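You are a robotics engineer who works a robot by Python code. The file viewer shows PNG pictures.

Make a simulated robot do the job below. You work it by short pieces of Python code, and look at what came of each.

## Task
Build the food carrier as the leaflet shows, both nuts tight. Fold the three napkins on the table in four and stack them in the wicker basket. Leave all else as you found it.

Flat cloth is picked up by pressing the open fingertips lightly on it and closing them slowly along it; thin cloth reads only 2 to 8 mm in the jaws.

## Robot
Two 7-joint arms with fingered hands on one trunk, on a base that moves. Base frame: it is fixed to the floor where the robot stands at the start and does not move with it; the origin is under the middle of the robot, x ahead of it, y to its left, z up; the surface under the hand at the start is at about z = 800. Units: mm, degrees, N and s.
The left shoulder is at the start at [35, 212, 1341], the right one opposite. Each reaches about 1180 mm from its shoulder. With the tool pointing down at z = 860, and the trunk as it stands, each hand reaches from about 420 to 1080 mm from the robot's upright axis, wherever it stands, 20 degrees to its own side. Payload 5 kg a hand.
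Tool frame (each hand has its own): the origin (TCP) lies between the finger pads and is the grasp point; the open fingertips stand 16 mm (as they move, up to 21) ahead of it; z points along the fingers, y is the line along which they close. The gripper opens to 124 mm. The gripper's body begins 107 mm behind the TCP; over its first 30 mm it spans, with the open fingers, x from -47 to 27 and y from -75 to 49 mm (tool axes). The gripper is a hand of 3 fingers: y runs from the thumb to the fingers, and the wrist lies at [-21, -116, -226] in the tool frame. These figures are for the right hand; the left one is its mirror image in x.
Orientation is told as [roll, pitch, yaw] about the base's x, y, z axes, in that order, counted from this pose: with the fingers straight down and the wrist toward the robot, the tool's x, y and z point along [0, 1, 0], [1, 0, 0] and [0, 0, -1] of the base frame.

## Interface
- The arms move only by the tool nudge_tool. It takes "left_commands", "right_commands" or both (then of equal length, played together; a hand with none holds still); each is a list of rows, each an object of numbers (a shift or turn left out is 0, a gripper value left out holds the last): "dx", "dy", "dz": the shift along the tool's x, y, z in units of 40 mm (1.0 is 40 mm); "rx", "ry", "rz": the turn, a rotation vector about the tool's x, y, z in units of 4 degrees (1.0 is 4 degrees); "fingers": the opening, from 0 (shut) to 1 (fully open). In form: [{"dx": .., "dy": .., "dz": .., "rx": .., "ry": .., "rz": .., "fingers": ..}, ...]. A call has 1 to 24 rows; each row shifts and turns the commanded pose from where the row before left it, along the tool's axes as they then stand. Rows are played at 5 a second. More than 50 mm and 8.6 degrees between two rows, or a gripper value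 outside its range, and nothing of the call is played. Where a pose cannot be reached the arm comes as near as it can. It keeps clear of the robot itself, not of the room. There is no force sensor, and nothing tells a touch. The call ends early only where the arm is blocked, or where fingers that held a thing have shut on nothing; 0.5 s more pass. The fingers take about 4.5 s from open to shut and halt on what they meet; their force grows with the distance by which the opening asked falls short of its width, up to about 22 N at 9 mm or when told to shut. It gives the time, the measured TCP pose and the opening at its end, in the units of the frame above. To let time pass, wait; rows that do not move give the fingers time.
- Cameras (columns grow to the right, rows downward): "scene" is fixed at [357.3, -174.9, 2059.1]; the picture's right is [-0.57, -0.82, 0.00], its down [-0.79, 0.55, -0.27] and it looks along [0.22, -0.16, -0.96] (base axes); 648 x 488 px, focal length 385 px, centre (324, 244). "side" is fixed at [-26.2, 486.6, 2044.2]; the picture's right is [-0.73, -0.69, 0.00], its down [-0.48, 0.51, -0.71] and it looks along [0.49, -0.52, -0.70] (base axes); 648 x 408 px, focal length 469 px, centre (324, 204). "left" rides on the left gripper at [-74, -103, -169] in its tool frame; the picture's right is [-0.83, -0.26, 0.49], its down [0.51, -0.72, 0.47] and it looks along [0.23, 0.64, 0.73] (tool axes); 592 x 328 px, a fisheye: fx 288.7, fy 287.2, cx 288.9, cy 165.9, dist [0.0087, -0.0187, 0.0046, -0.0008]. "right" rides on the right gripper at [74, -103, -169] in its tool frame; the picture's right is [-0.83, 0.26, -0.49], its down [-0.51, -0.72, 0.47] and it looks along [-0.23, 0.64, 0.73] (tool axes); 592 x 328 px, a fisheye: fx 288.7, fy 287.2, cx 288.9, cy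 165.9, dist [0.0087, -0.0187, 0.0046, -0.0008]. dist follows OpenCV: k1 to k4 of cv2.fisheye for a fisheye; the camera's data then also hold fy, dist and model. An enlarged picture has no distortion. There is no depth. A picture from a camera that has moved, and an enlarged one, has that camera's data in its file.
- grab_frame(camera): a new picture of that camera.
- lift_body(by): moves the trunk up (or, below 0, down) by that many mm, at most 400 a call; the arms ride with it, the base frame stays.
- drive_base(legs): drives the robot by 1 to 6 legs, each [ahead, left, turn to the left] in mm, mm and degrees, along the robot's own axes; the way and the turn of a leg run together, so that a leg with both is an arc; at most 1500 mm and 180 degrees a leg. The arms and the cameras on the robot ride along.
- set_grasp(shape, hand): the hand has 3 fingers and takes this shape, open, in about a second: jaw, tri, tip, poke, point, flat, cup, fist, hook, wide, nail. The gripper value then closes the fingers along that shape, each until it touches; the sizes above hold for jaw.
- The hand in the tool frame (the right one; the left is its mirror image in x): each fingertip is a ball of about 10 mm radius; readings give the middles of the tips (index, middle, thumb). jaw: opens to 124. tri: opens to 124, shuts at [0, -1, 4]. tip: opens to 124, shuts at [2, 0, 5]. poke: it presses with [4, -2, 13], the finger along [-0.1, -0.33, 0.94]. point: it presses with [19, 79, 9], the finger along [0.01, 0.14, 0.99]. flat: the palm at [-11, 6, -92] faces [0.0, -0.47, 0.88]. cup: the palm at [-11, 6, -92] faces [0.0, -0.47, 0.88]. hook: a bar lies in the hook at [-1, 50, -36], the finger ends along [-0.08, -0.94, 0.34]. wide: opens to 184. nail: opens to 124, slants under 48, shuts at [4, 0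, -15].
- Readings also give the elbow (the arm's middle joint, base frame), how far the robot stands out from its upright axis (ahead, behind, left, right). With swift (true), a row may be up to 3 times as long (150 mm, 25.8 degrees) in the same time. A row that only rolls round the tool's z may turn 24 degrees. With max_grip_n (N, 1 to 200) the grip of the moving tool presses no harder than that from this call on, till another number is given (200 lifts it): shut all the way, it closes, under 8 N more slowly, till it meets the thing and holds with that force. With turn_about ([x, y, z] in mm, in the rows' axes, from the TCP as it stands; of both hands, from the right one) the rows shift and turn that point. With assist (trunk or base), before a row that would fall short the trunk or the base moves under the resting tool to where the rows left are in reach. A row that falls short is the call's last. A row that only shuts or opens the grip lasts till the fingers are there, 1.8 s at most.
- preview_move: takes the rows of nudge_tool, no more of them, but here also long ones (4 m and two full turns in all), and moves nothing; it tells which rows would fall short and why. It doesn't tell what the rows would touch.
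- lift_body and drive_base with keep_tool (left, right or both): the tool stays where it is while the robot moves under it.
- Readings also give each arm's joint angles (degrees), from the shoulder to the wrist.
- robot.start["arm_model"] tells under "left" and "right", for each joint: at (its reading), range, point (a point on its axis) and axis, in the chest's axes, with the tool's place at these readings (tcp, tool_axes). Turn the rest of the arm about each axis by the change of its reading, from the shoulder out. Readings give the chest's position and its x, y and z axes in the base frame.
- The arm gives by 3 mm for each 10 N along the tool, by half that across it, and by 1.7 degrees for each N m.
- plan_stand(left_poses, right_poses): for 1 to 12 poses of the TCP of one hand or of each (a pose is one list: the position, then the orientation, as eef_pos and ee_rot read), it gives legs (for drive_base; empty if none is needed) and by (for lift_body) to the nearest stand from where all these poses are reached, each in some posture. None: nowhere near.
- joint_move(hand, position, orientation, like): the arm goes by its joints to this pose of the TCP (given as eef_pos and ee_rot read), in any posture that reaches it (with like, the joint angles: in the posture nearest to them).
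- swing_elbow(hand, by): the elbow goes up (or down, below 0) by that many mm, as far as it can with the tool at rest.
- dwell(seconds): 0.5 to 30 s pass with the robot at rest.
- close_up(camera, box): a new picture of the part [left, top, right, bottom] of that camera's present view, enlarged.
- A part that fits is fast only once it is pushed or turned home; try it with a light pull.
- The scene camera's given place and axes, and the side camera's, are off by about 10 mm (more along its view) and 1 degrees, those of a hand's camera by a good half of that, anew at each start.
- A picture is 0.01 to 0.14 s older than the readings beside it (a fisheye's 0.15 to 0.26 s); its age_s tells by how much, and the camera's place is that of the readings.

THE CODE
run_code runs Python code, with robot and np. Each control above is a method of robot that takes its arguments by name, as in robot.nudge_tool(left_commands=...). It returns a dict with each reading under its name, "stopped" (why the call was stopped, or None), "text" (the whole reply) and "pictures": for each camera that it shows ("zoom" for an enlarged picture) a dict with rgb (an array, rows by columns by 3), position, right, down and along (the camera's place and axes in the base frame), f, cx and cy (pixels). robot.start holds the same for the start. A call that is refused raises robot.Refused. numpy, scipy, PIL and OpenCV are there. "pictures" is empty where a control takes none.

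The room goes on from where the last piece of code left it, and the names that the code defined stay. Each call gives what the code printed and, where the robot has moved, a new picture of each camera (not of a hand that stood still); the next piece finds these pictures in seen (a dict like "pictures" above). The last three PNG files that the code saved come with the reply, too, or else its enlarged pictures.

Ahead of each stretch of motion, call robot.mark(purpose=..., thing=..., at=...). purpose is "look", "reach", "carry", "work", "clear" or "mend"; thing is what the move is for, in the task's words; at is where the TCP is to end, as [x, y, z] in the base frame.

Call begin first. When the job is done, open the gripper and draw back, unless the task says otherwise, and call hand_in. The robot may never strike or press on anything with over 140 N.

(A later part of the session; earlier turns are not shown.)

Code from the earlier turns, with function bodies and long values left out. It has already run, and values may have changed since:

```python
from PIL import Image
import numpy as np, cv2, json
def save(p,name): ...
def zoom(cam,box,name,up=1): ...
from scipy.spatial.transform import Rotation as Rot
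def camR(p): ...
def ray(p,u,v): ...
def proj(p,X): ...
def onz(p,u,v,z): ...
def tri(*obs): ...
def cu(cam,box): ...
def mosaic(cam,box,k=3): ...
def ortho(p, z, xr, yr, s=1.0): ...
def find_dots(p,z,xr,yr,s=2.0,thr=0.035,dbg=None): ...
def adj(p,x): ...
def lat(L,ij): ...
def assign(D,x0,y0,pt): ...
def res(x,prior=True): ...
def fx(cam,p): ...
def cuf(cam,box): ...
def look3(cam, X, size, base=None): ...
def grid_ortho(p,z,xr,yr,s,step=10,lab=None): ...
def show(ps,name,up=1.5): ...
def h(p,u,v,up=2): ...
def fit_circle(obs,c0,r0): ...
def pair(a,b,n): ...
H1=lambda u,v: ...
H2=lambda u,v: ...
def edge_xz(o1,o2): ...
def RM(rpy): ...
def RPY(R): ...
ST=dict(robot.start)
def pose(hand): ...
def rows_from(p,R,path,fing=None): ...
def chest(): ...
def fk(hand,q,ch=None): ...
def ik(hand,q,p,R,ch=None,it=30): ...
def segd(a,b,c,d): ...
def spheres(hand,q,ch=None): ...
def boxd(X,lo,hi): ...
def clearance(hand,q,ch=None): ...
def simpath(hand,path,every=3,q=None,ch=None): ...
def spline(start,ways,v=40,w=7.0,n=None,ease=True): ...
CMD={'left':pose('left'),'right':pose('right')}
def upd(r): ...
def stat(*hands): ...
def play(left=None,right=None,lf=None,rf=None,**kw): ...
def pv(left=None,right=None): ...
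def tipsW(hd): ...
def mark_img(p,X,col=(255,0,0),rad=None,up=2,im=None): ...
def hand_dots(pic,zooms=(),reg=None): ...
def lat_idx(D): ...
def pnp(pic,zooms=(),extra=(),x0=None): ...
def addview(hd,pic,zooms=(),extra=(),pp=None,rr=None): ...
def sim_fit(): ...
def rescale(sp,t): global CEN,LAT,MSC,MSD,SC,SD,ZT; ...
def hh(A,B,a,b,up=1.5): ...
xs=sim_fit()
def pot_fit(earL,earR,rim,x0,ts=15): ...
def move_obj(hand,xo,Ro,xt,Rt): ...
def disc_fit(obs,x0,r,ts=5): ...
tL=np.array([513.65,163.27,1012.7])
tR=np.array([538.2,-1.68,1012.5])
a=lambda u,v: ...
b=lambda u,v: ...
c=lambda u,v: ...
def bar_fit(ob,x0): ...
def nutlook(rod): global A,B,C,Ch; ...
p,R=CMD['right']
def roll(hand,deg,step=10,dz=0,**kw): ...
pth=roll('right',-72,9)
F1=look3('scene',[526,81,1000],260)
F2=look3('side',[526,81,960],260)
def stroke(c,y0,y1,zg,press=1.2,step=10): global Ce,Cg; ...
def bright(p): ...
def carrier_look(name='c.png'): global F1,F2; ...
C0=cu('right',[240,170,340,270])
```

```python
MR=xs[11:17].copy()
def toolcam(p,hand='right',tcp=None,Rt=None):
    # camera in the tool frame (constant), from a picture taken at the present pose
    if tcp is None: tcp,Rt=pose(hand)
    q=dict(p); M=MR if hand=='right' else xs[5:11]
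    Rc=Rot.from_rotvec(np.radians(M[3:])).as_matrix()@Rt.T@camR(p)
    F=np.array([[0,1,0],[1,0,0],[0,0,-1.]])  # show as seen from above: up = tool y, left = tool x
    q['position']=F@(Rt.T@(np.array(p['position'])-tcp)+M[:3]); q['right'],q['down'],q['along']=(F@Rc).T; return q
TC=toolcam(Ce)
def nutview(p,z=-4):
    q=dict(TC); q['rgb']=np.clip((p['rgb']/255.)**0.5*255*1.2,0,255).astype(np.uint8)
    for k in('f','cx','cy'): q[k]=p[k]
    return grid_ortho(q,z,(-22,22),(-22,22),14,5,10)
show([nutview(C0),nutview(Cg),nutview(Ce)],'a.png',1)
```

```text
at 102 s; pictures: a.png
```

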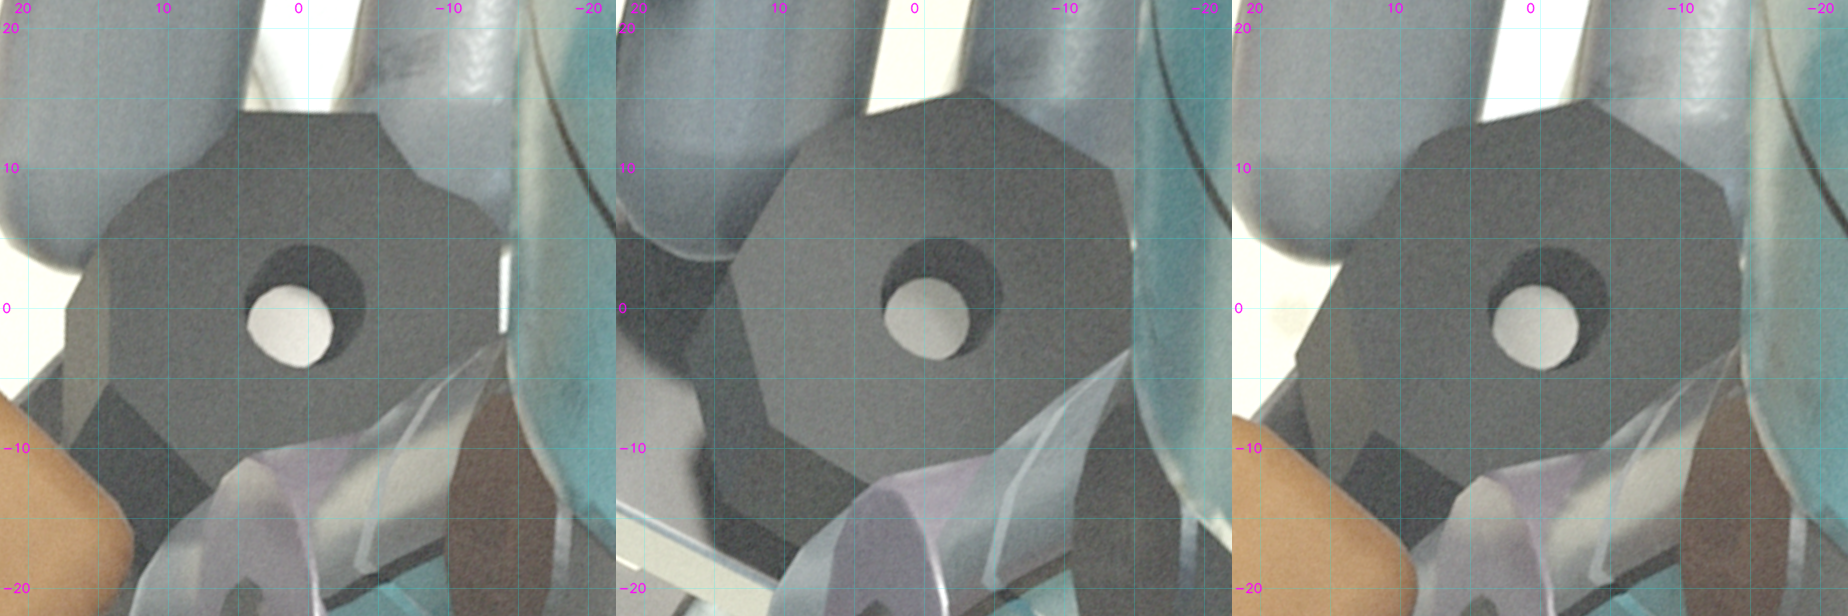

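```python
C0=Ce
r=stroke([537.2,-2.0],36,-42,1020.0)
show([nutview(C0),nutview(Cg),nutview(Ce)],'a.png',1); carrier_look()
```

```text
gripped [537.4, -1.9, 1019.3] 20.1 [[12.4, 19.4, 5.3], [-12.1, 19.8, 4.9], [0.4, -20.0, 3.1]]
right [537.3, -1.8, 1018.6] [-0.2, 0.0, -42.2] w 19.4 E [490.0, -360.0, 1374.6] q [111.2, 22.0, -108.9, 124.2, 63.9, -103.7, 144.8] tips [[13.0, 18.5, 4.9], [-11.7, 19.7, 4.3], [0.1, -21.7, 2.8]] | cmd [ 537.2   -2.  1018.8] [  0.   0. -42.]
t 108.6 chest [16.4, 0.2, 1345.6] base [2.2, 0.7, -0.0]
at 109 s; pictures: scene, side, a.png, c.png
```

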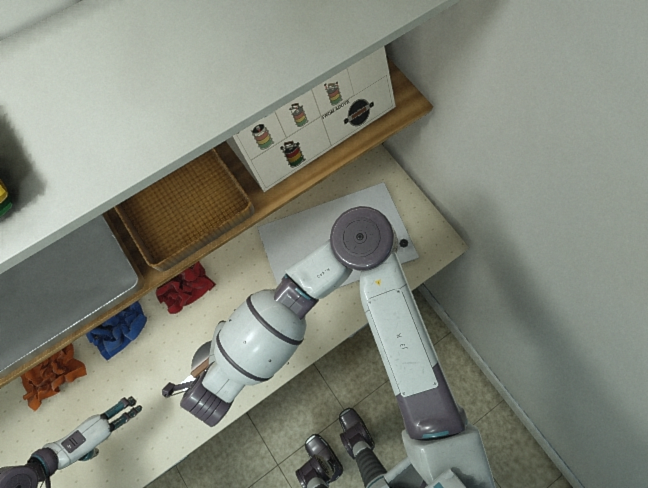

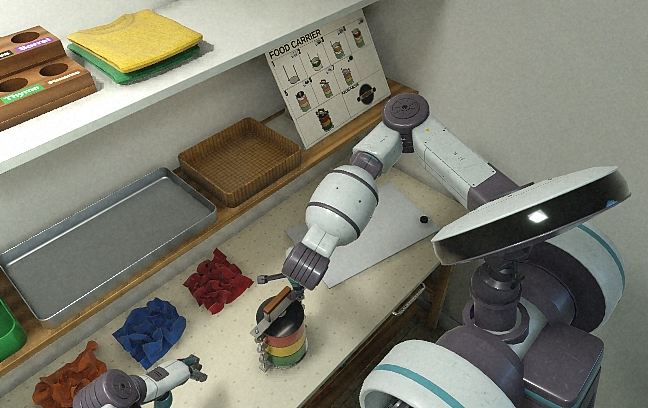

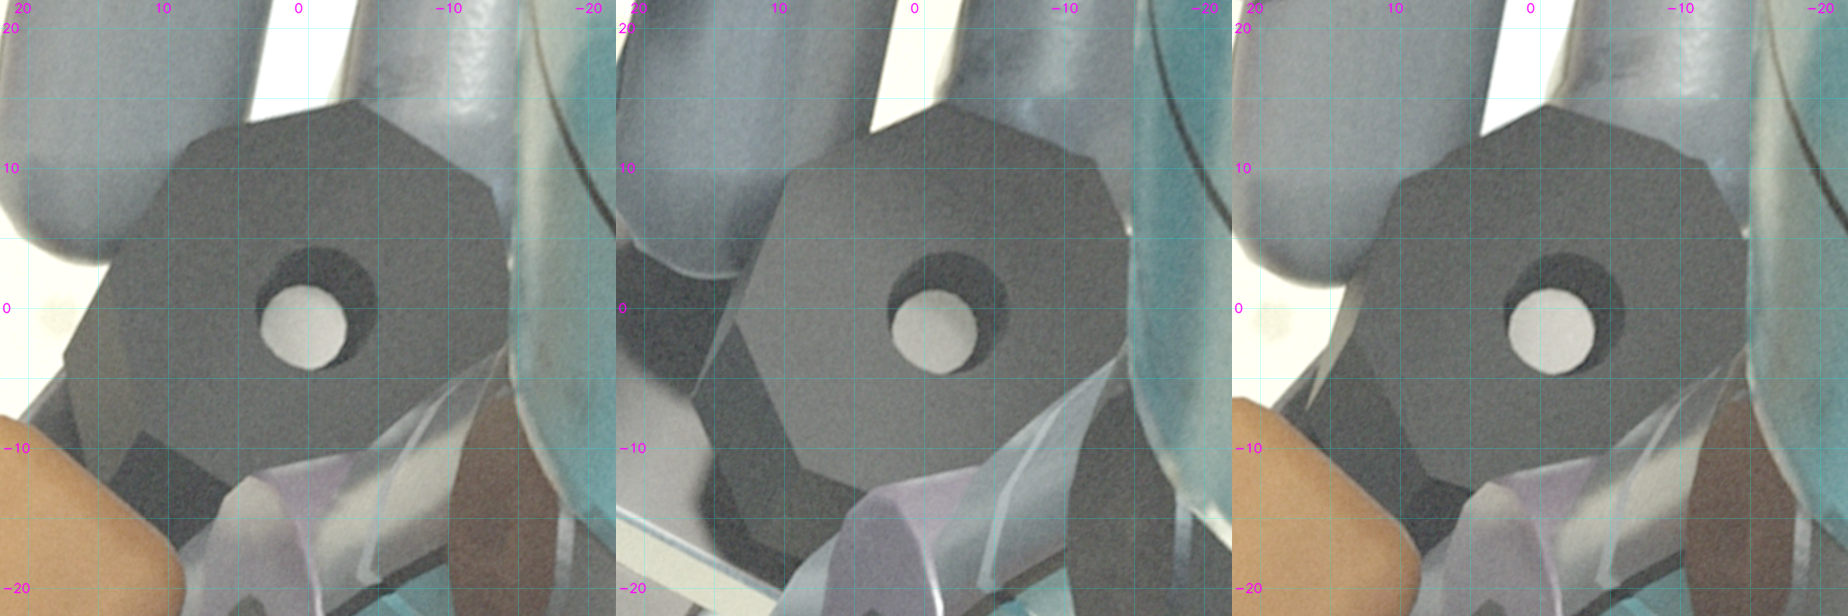

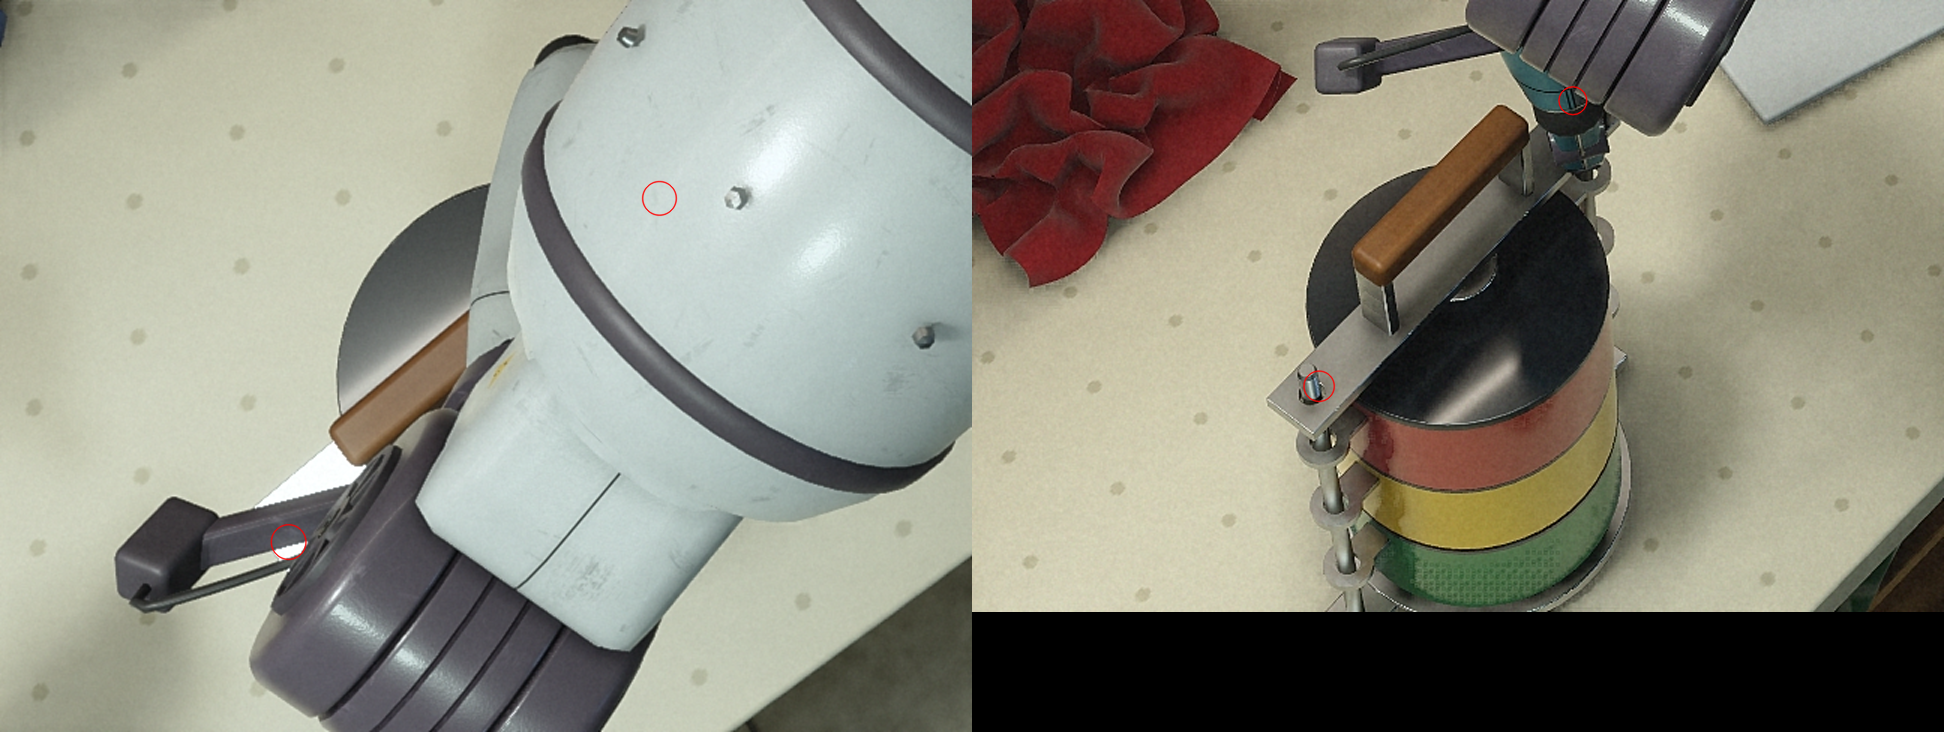

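```python
tL2=onz(*h(F2,1308-972,370,1.5),1012.7); print(tL2,tL2-tL)
G=robot.grab_frame(camera='right')['pictures']['right']; xx,sg,n,m=pnp(G); Ceh=adj(Ce,xx); print(xx)
tR2=onz(Ceh,303,276,1012.5); print(tR2,np.linalg.norm(tR2-tL2))
FC2=(tL2+tR2)/2; FY2=np.degrees(np.arctan2(*(tL2-tR2)[[1,0]]))-90; print(FC2,FY2)
def frame_zy(z,y):
    z=np.array(z,float); z/=np.linalg.norm(z); y=np.array(y,float); y-=z*(y@z); y/=np.linalg.norm(y); return np.c_[np.cross(y,z),y,z]
az=np.radians(FY2+8); dn=np.radians(15)
ey=np.array([np.cos(az),np.sin(az),0]); ez=np.array([np.sin(az)*np.cos(dn),-np.cos(az)*np.cos(dn),-np.sin(dn)])
RH=frame_zy(ez,ey); PC=np.array([FC2[0]-1.5,FC2[1],928.]); ph=PC-ez/np.cos(dn)*30+[0,0,0]
print(ph,RPY(RH))
lp=spline(CMD['left'],[([525,330,965],Rot.from_rotvec(Rot.from_matrix(RH@CMD['left'][1].T).as_rotvec()*0.6).as_matrix()@CMD['left'][1]),(ph-ez*120,RH),(ph-ez*40,RH),(ph,RH)])
q=simpath('left',lp,3); pv(left=lp)
for n,X in(('rodL@930',[tL2[0],tL2[1],945]),('ear red',[tL2[0],tL2[1],957]),('ear yel',[tL2[0],tL2[1],905])): print(n,RH.T@(np.array(X)-ph))
```

```text
[ 522.03  161.54 1012.7 ] [ 8.38 -1.73  0.  ]
[-4.86  0.73  1.72 -0.15  1.35  0.28]
[ 535.03   -5.53 1012.5 ] 167.5737239690794
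[ 528.53   78.01 1012.6 ] 4.449056062419331
[520.56 107.3  936.04] [-75.     0.    12.45]
0 [545. 390. 951.] err 0 q [ 30.  68. -19. 107. 101. -70. -55.] E [ 114.  652. 1167.] [(126, 'shelf', 'fore'), (136, 'tray', 'fore')]
3 [541. 379. 957.] err 0 q [ 23.  69. -14. 104. 112. -64. -47.] E [  94.  654. 1164.] [(138, 'shelf', 'fore'), (150, 'tray', 'fore')]
6 [534. 358. 962.] err 0 q [ 14.  68.  -9. 104. 121. -55. -37.] E [  65.  655. 1158.] [(150, 'shelf', 'hand'), (170, 'tray', 'hand')]
9 [525. 331. 965.] err 0 q [  3.  67.  -3. 108. 128. -44. -28.] E [  29.  651. 1147.] [(172, 'shelf', 'hand'), (185, 'table', 'hand')]
12 [510. 292. 966.] err 0 q [ -8.  64.   1. 115. 132. -29. -18.] E [ -14.  642. 1133.] [(161, 'table', 'hand'), (187, 'rodL', 'hand')]
15 [496. 232. 967.] err 0 q [-12.  62.  -5. 123. 134.  -9.  -8.] E [ -37.  632. 1119.] [(136, 'rodL', 'hand'), (139, 'table', 'hand')]
18 [516. 126. 941.] err 0 q [ 14.  62. -38. 124. 134.   9.  -7.] E [  57.  625. 1096.] [(29, 'rodL', 'hand'), (111, 'table', 'hand')]
19 [521. 107. 936.] err 0 q [ 18.  61. -43. 124. 135.  11.  -9.] E [  73.  619. 1089.] [(11, 'rodL', 'hand'), (105, 'table', 'hand')]
every row is in reach
left fingertips at the last pose, as now bent (base frame): [[591.0, 117.0, 943.0], [590.0, 122.0, 919.0], [451.0, 90.0, 935.0]]
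rodL@930 [  4.97  13.13 -53.17]
ear red [ -6.62  13.13 -56.28]
ear yel [ 43.61  13.13 -42.82]
at 109 s; pictures: scene, side
```

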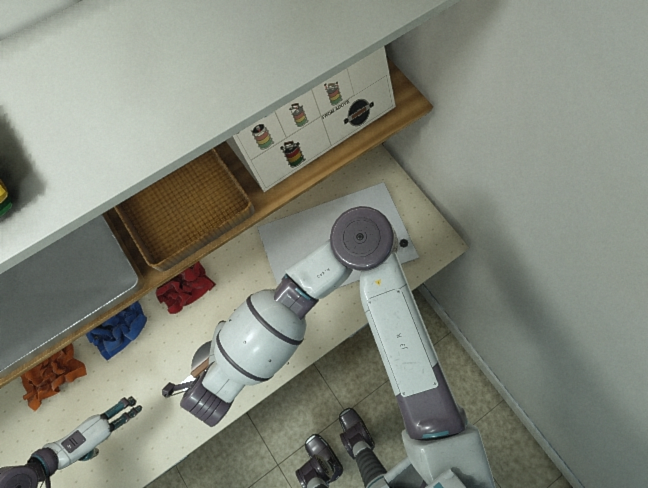

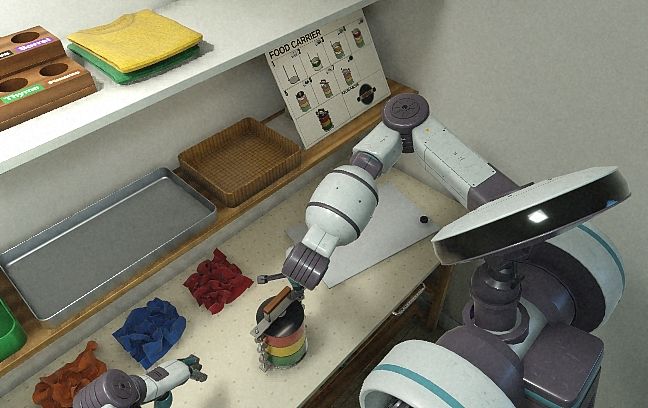

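```python
robot.mark(purpose='reach',thing='food carrier, to hold it still while the nuts are tightened',at=[float(a) for a in ph])
upd(robot.set_grasp(shape='wide',hand='left'))
Rmid=Rot.from_rotvec(Rot.from_matrix(RH@CMD['left'][1].T).as_rotvec()*0.6).as_matrix()@CMD['left'][1]
lp=spline(CMD['left'],[([525,320,965],Rmid),(ph-ez*110,RH),(ph-ez*28,RH)],w=8)+[(ph-ez*22,RH),(ph-ez*20,RH)]
r=play(left=lp,lf=0.85); stat()
A=look3('scene',ph,300); B=look3('side',ph,260)
show([mark_img(A,tipsW('left'),rad=10,up=1.5),mark_img(B,tipsW('left'),rad=10,up=1.5)],'a.png',1)
```

```text
left [516.4, 126.9, 941.2] [-75.0, -0.2, 12.3] w 156.1 E [53.1, 623.0, 1094.0] q [13.0, 61.8, -37.3, 124.2, 135.2, 8.5, -9.2] tips [[-7.6, 88.5, -5.7], [15.7, 88.8, -4.7], [0.3, -88.9, -7.6]] | cmd [516.4 126.2 941.2] [-75.    0.   12.4]
right [537.1, -1.9, 1018.6] [-0.3, 0.0, -42.3] w 18.7 E [490.1, -358.9, 1375.2] q [111.2, 22.0, -108.9, 124.1, 64.0, -103.8, 144.8] tips [[13.0, 18.5, 4.9], [-11.7, 19.7, 4.3], [0.2, -20.6, 4.4]] | cmd [ 537.2   -2.  1018.8] [  0.   0. -42.]
t 113.7 chest [16.2, 0.6, 1345.8] base [2.2, 0.7, -0.0]
at 114 s; pictures: scene, left, side, a.png
```

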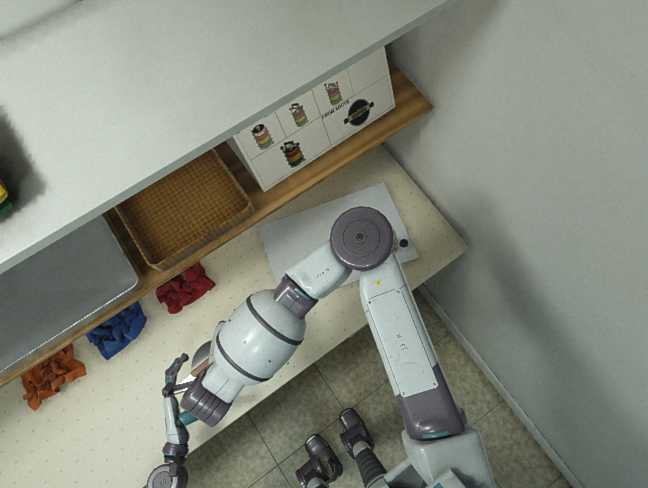

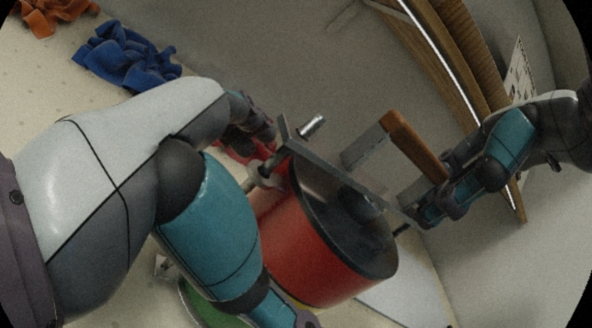

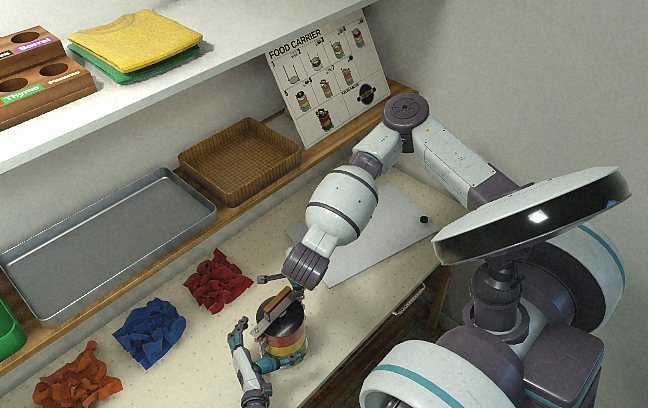

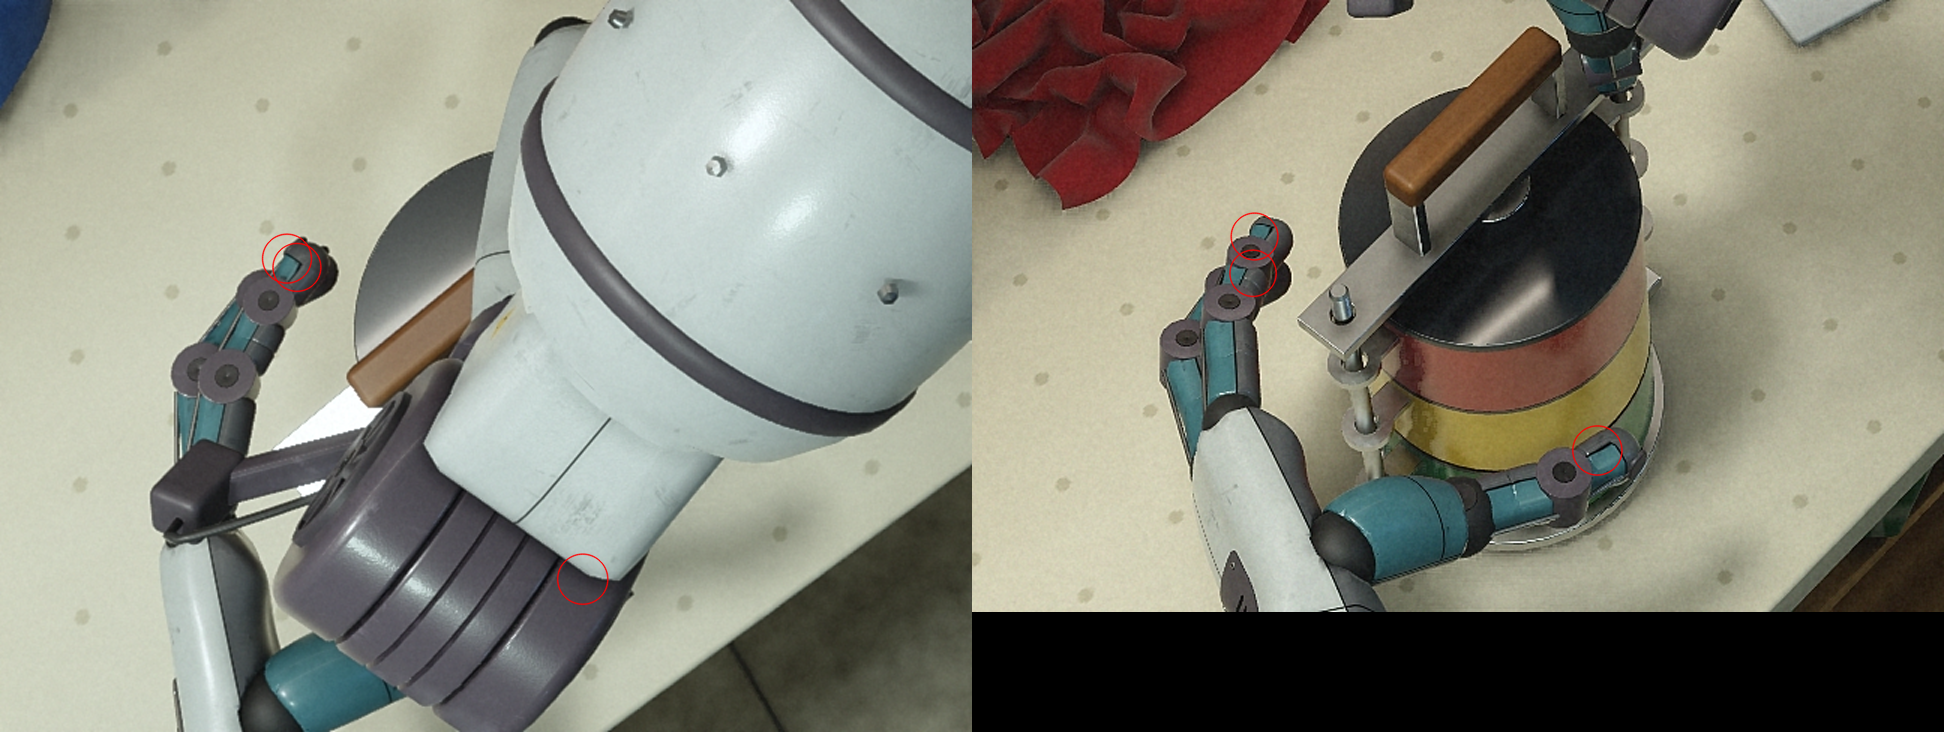

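```python
ph2=ph+[2,0,0]
r=play(left=[(ph2-ez*10,RH),(ph2-ez*2,RH),(ph2,RH),(ph2,RH)],lf=[0.8,0.75,0.72,0.5],max_grip_n=12); stat('left')
A=look3('scene',ph,300); B=look3('side',ph,260)
show([mark_img(A,np.vstack([tL2,tR2]),rad=6,up=1.5),mark_img(B,np.vstack([tL2,tR2]),rad=6,up=1.5)],'a.png',1)
CL=cu('left',[330,120,520,280]); show([CL],'b.png',1.5)
```

```text
left [523.3, 108.0, 935.8] [-74.9, -0.1, 12.4] w 116.6 E [72.9, 616.9, 1087.0] q [17.9, 60.7, -42.9, 123.6, 136.8, 11.0, -10.8] tips [[-8.0, 69.5, 3.5], [16.0, 69.3, 4.7], [-0.4, -64.0, 3.2]] | cmd [522.6 107.3 936. ] [-75.    0.   12.4]
t 116.1 chest [16.1, 0.2, 1345.8] base [2.2, 0.7, -0.0]
at 116 s; pictures: scene, left, side, a.png, b.png
```

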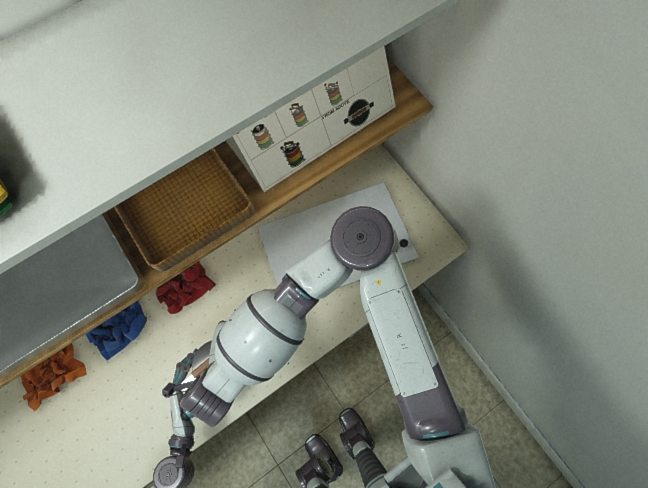

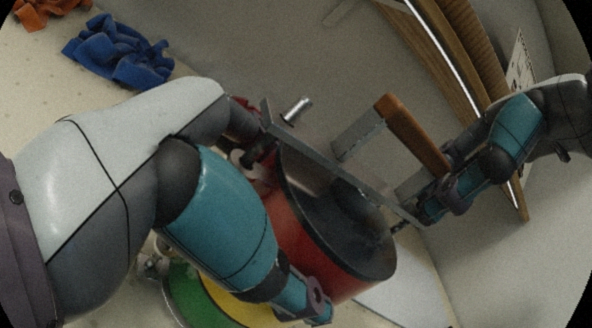

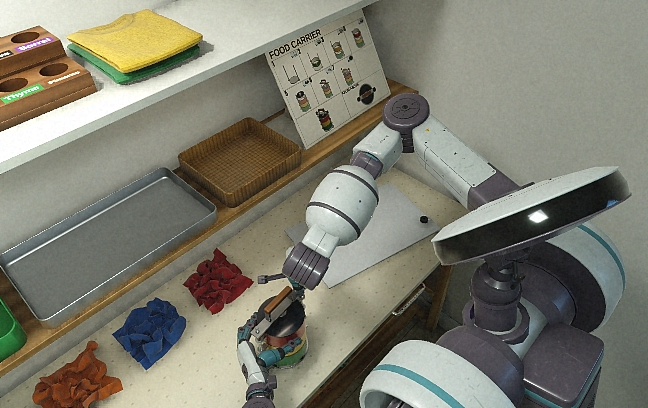

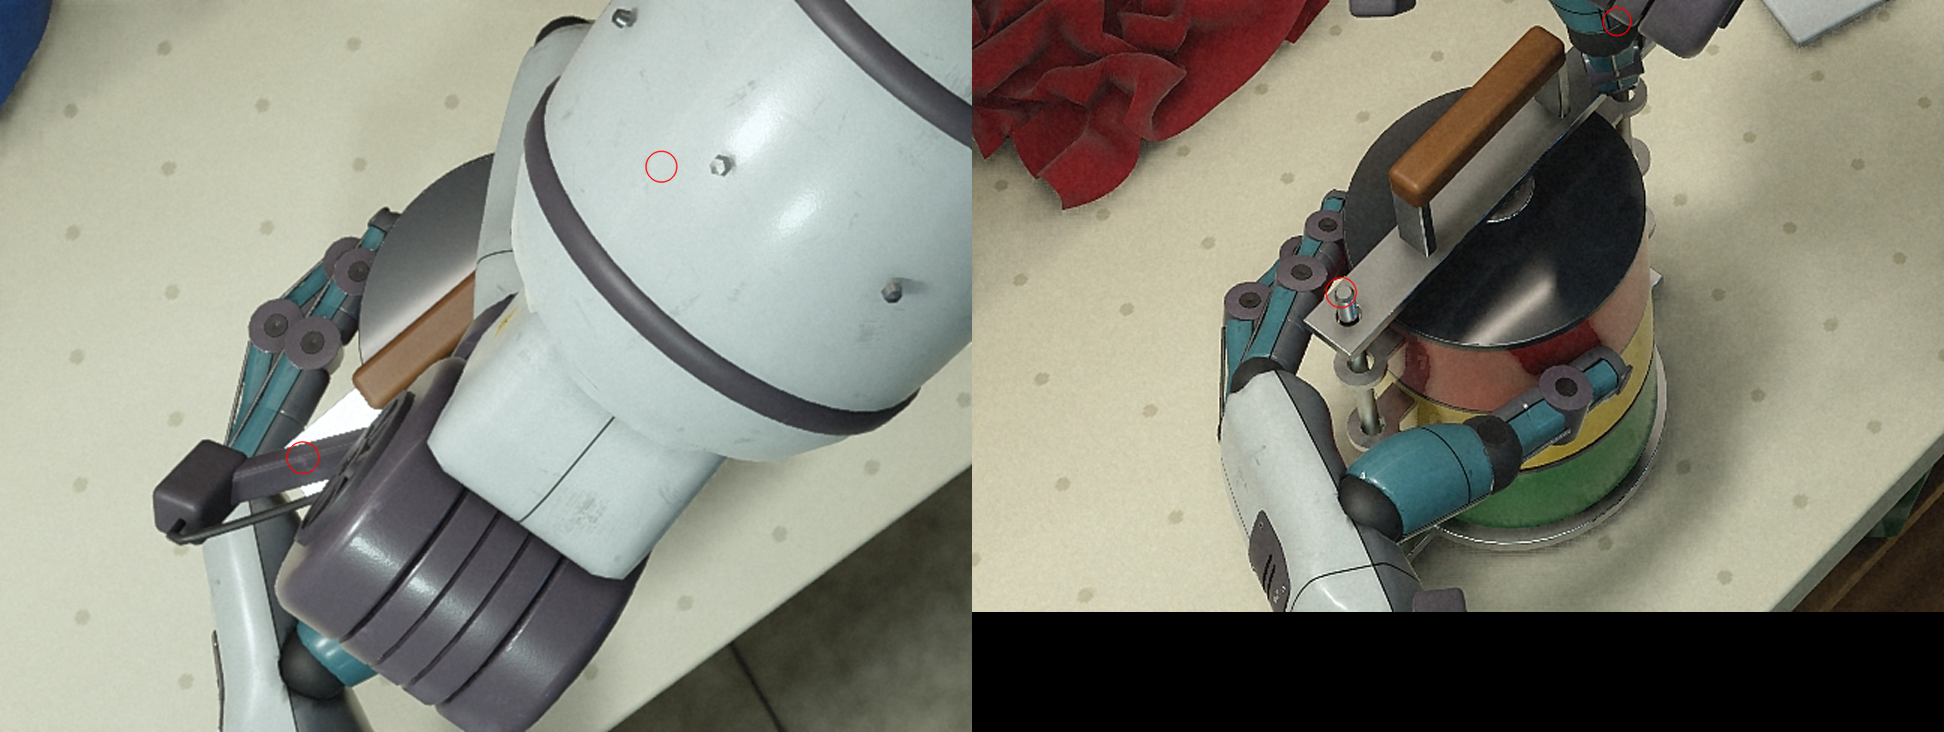

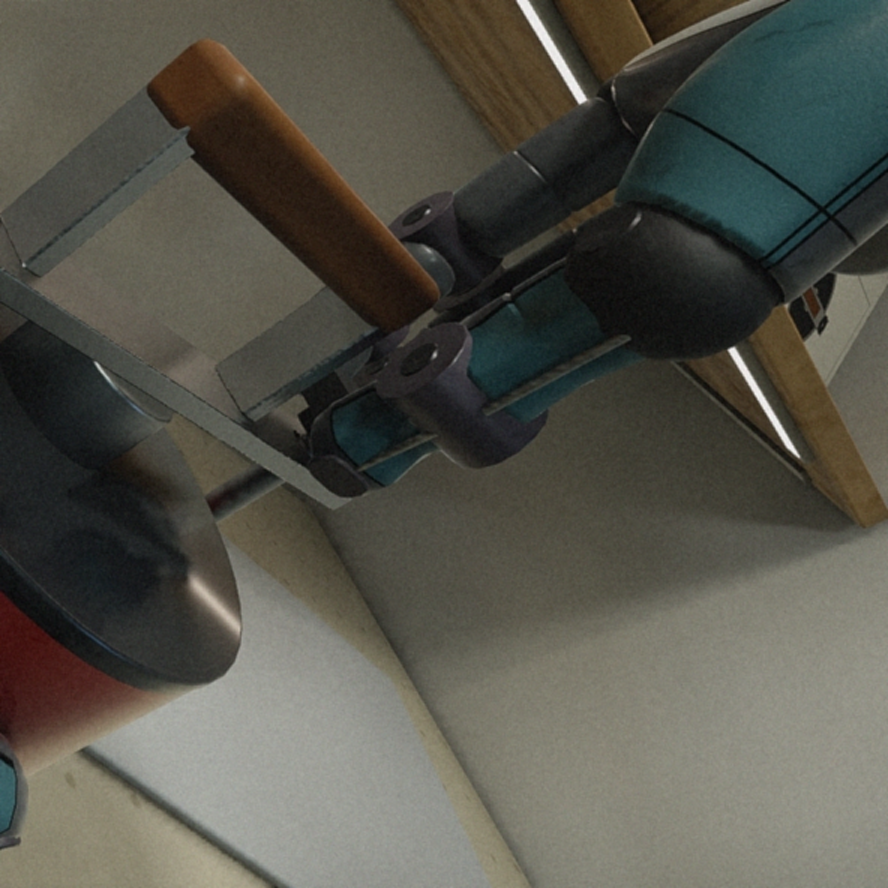

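```python
robot.mark(purpose='work',thing='tighten the first nut',at=[535,-6,1019])
def cen(c,yaw): return np.array(c,float)+np.array([1.9,4.6,0])*(38-yaw)/80
p,R=CMD['right']
c0=p-np.array([1.9,4.6,0])+[0,-1,1.2]
r=play(right=[(p,R)],rf=[0.33],max_grip_n=200)
path=[(cen(c0,y),RM([0,0,y])) for y in np.linspace(-42,31,5)[1:]]
r=play(right=path+[path[-1]]); stat()
Cg=cu('right',[240,170,340,270]); CL=cu('left',[390,170,470,250]); B=look3('side',tR2,110)
show([nutview(Cg),bright(CL),B],'a.png',1); carrier_look()
```

```text
Traceback (most recent call last):
  File "code79", line 8, in <module>
    r=play(right=path+[path[-1]]); stat()
  File "code18", line 26, in play
    r=upd(robot.nudge_tool(**a,**kw))
          ~~~~~~~~~~~~~~~~^^^^^^^^^^
Refused: row 1 steps farther than a row can; nothing moved
at 118 s; pictures: scene, right, side
```

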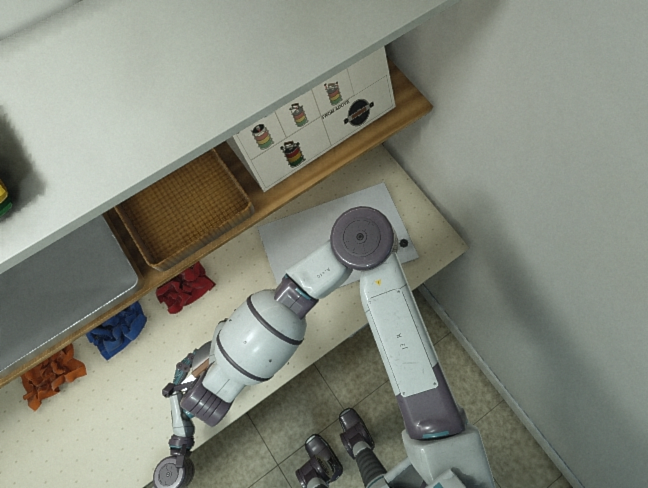

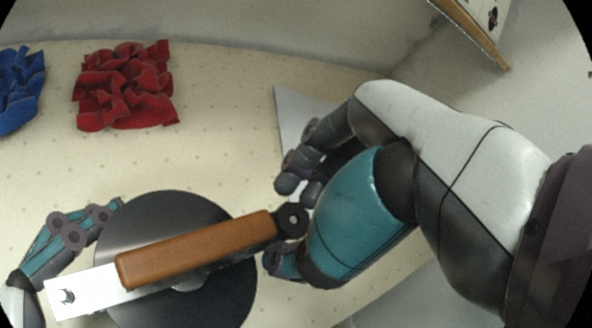

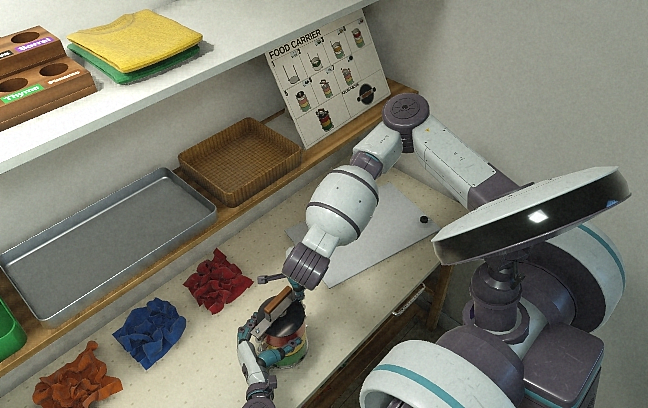

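```python
stat('right')
Cg=cu('right',[240,170,340,270]); CL=cu('left',[390,170,470,250])
show([nutview(Cg),bright(CL)],'a.png',1)
```

```text
right [537.5, -2.2, 1018.3] [-0.3, 0.0, -42.0] w 39.1 E [489.9, -359.8, 1375.0] q [111.2, 22.1, -109.0, 124.2, 63.8, -103.7, 144.5] tips [[12.6, 29.2, 4.7], [-11.7, 29.6, 4.7], [0.5, -31.9, 3.9]] | cmd [ 537.2   -2.  1018.8] [  0.   0. -42.]
t 117.5 chest [16.3, 0.4, 1345.8] base [2.2, 0.7, -0.0]
at 118 s; pictures: a.png
```

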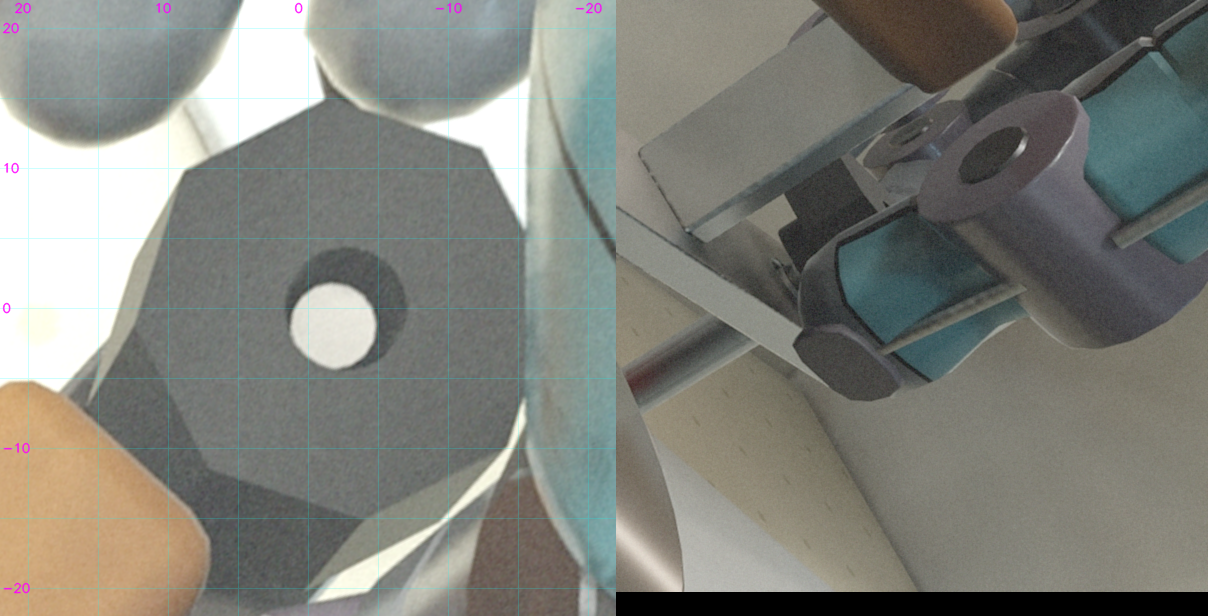

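```python
CL=cu('left',[398,190,432,224]); print(CL['f'])
im=np.clip((CL['rgb']/255.)**0.55*255*1.3,0,255).astype(np.uint8)
Image.fromarray(im).resize((1184,1184),Image.BICUBIC).save('a.png')
```

```text
2208.5
at 118 s; pictures: a.png
```

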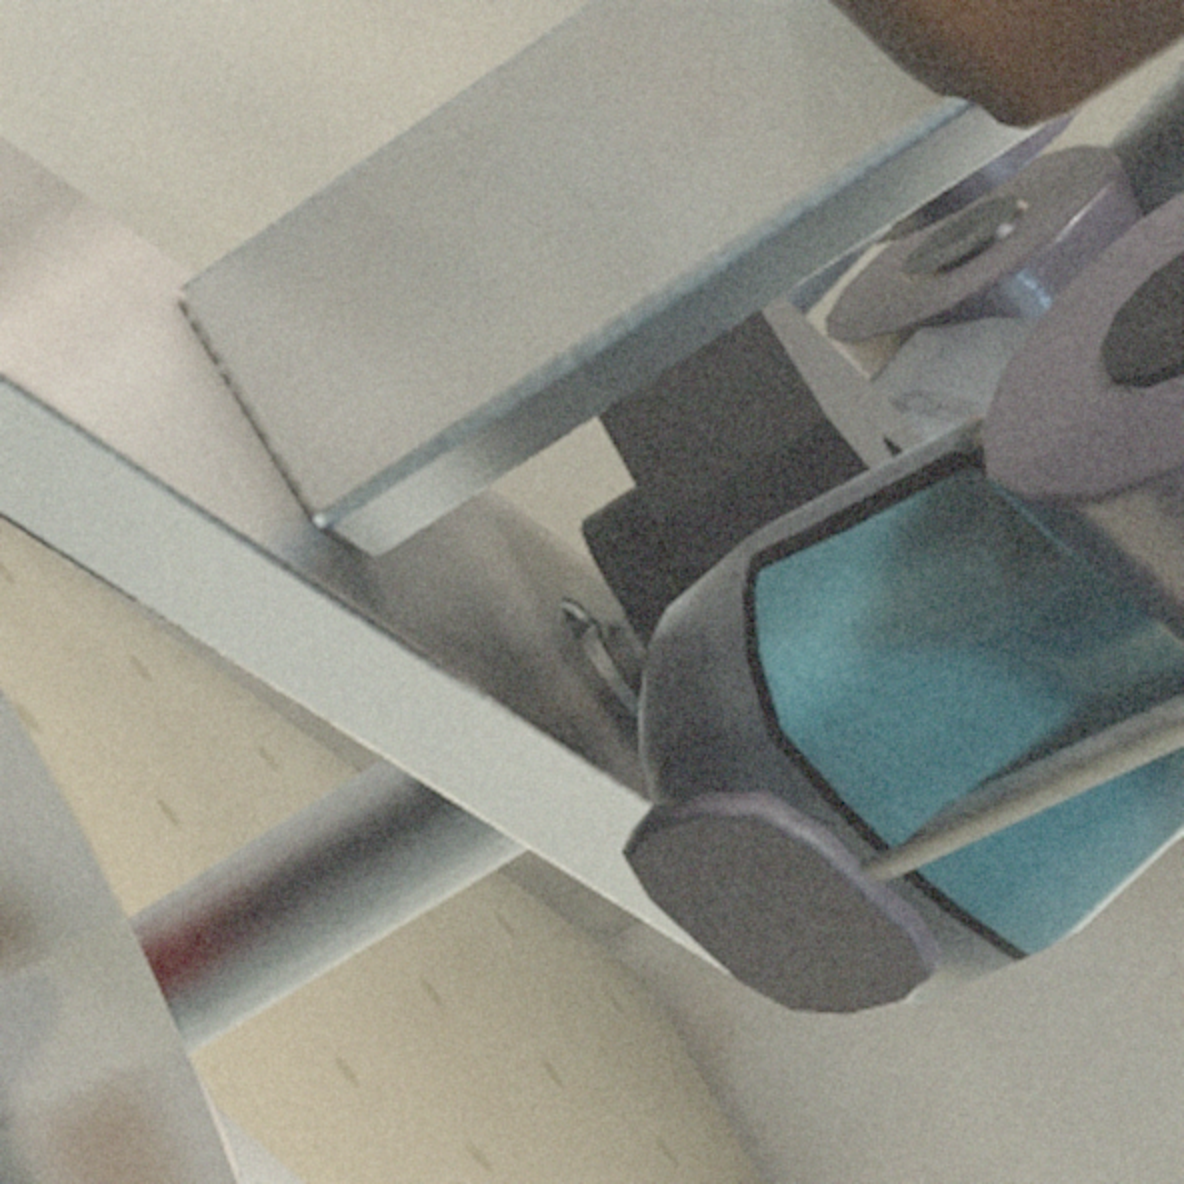

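```python
CLa=CL
p,R=CMD['right']
c0=p+R@np.array([-2.6,0,0])-np.array([1.9,4.6,0])+[0,0,1.2]; print(c0)
ys=np.linspace(-42,32,10)[1:]
path=[(cen(c0,y)+(p-cen(c0,-42))*max(0,1-(i+1)/3),RM([0,0,y])) for i,y in enumerate(ys)]
r=play(right=path+[path[-1]]); stat('right')
def gapview():
    c=cu('left',[398,190,432,224]); return np.clip((c['rgb']/255.)**0.55*255*1.3,0,255).astype(np.uint8)
Cg=cu('right',[240,170,340,270]); g0=gapview(); B=look3('side',tR+[0,0,10],110)
show([nutview(Cg),g0],'a.png',1); show([mark_img(B,np.array([tR+[0,0,k] for k in(-16,0,10,18)]),up=1.5)],'b.png',1)
```

```text
[ 533.56   -8.53 1020.  ]
right [533.9, -8.9, 1019.7] [-0.1, -0.2, 32.0] w 39.4 E [414.9, -491.9, 1423.9] q [120.2, 39.5, -121.1, 132.1, 43.7, -52.8, 80.0] tips [[12.6, 29.2, 4.7], [-11.7, 29.6, 4.7], [0.5, -31.9, 3.9]] | cmd [ 533.7   -8.2 1020. ] [ 0.  0. 32.]
t 119.8 chest [15.7, -0.2, 1347.0] base [2.2, 0.7, -0.0]
at 120 s; pictures: scene, right, side, a.png, b.png
```

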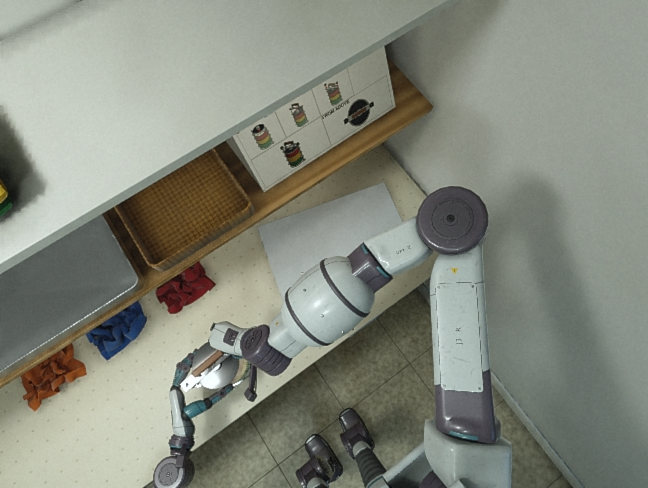

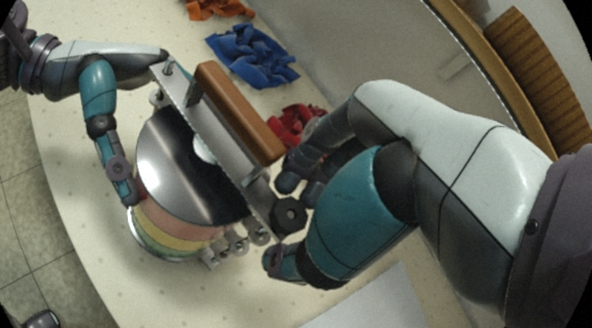

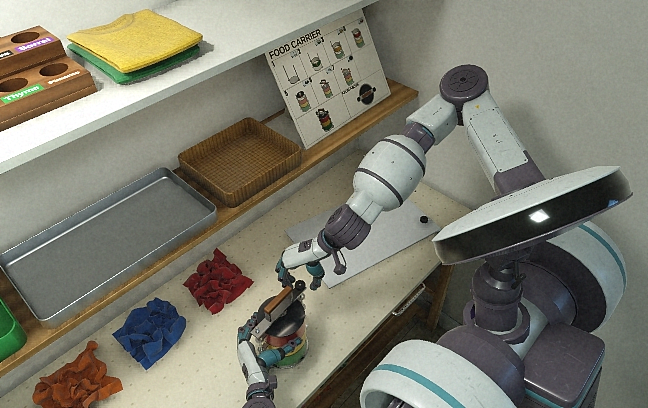

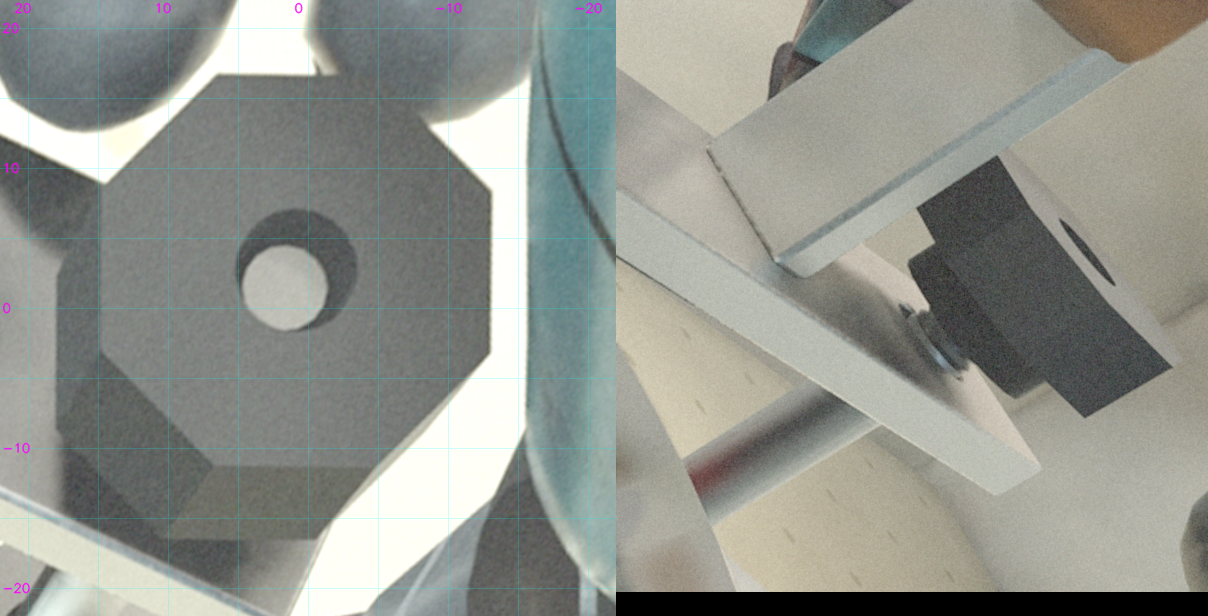

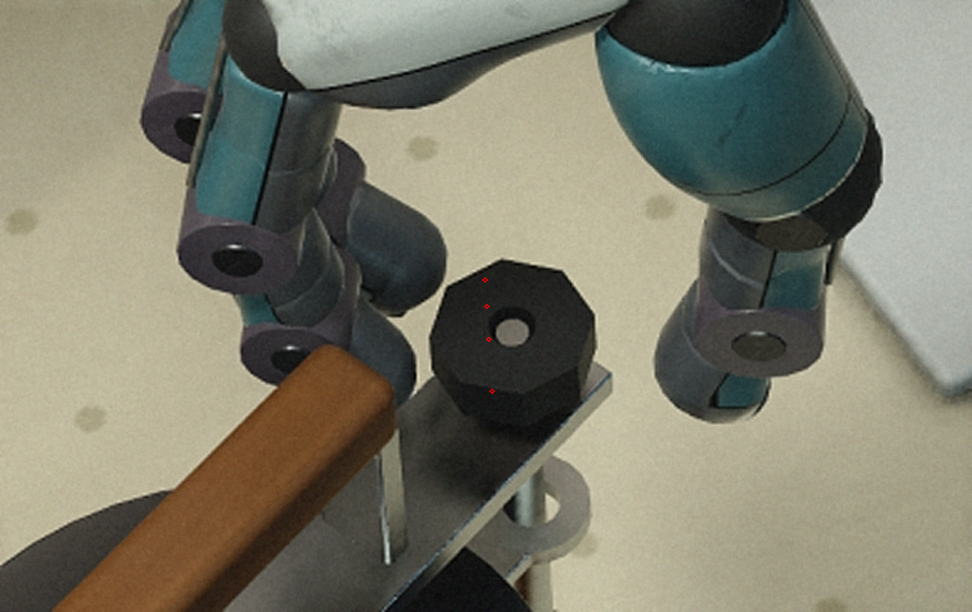

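```python
p,R=CMD['right']; c0=p+R@np.array([0.8,2.7,0])-np.array([1.9,4.6,0])*(38-32)/80; c0[2]=1020; print(c0)
KOFF=np.array([1.0,2.5,0])
def cen(c,yaw): return np.array(c,float)+KOFF*(32-yaw)/78
c0=p+R@np.array([0.8,2.7,0]); c0[2]=1020
def turn(c0,y0,y1,press=1.5):
    R=RM([0,0,y0])
    r=play(right=[(cen(c0,y0),R),(cen(c0,y0),R)],rf=[None,0.0],max_grip_n=200)
    print('gripped',ST['right_eef_pos'],ST['right_width'],ST['right_fingertips'])
    global Cg,Ce,gg,ge; Cg=cu('right',[240,170,340,270]); gg=gapview()
    ys=np.linspace(y0,y1,int(np.ceil(abs(y1-y0)/8.4))+1)[1:]
    path=[(cen(c0,y)-[0,0,press],RM([0,0,y])) for y in ys]
    r=play(right=path+[path[-1]]); stat('right')
    Ce=cu('right',[240,170,340,270]); ge=gapview()
def back(c0,y0):
    p,R=CMD['right']; y1=RPY(R)[2]
    r=play(right=[(p,R)],rf=[0.32])
    ys=np.linspace(y1,y0,int(np.ceil(abs(y1-y0)/8.4))+1)[1:]
    path=[(cen(c0,y),RM([0,0,y])) for y in ys]
    r=play(right=path)
turn(c0,32,-43)
show([nutview(Cg),nutview(Ce)],'a.png',1); show([g0,gg,ge],'b.png',1); carrier_look()
```

```text
[ 535.43   -6.42 1020.  ]
gripped [536.0, -6.0, 1019.4] 18.4 [[12.3, 18.6, 4.6], [-12.7, 18.2, 5.2], [-0.3, -20.2, 2.1]]
right [536.7, -4.0, 1018.1] [0.2, -0.3, -43.1] w 18.7 E [490.0, -357.9, 1382.2] q [111.8, 21.7, -110.1, 124.2, 64.2, -103.1, 146.3] tips [[12.5, 18.8, 5.5], [-12.7, 18.2, 5.2], [-0.8, -20.3, 2.2]] | cmd [ 536.5   -3.7 1018.5] [  0.   0. -43.]
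t 123.9 chest [15.3, -0.3, 1347.3] base [2.2, 0.7, -0.0]
at 124 s; pictures: scene, right, side, a.png, b.png, c.png
```

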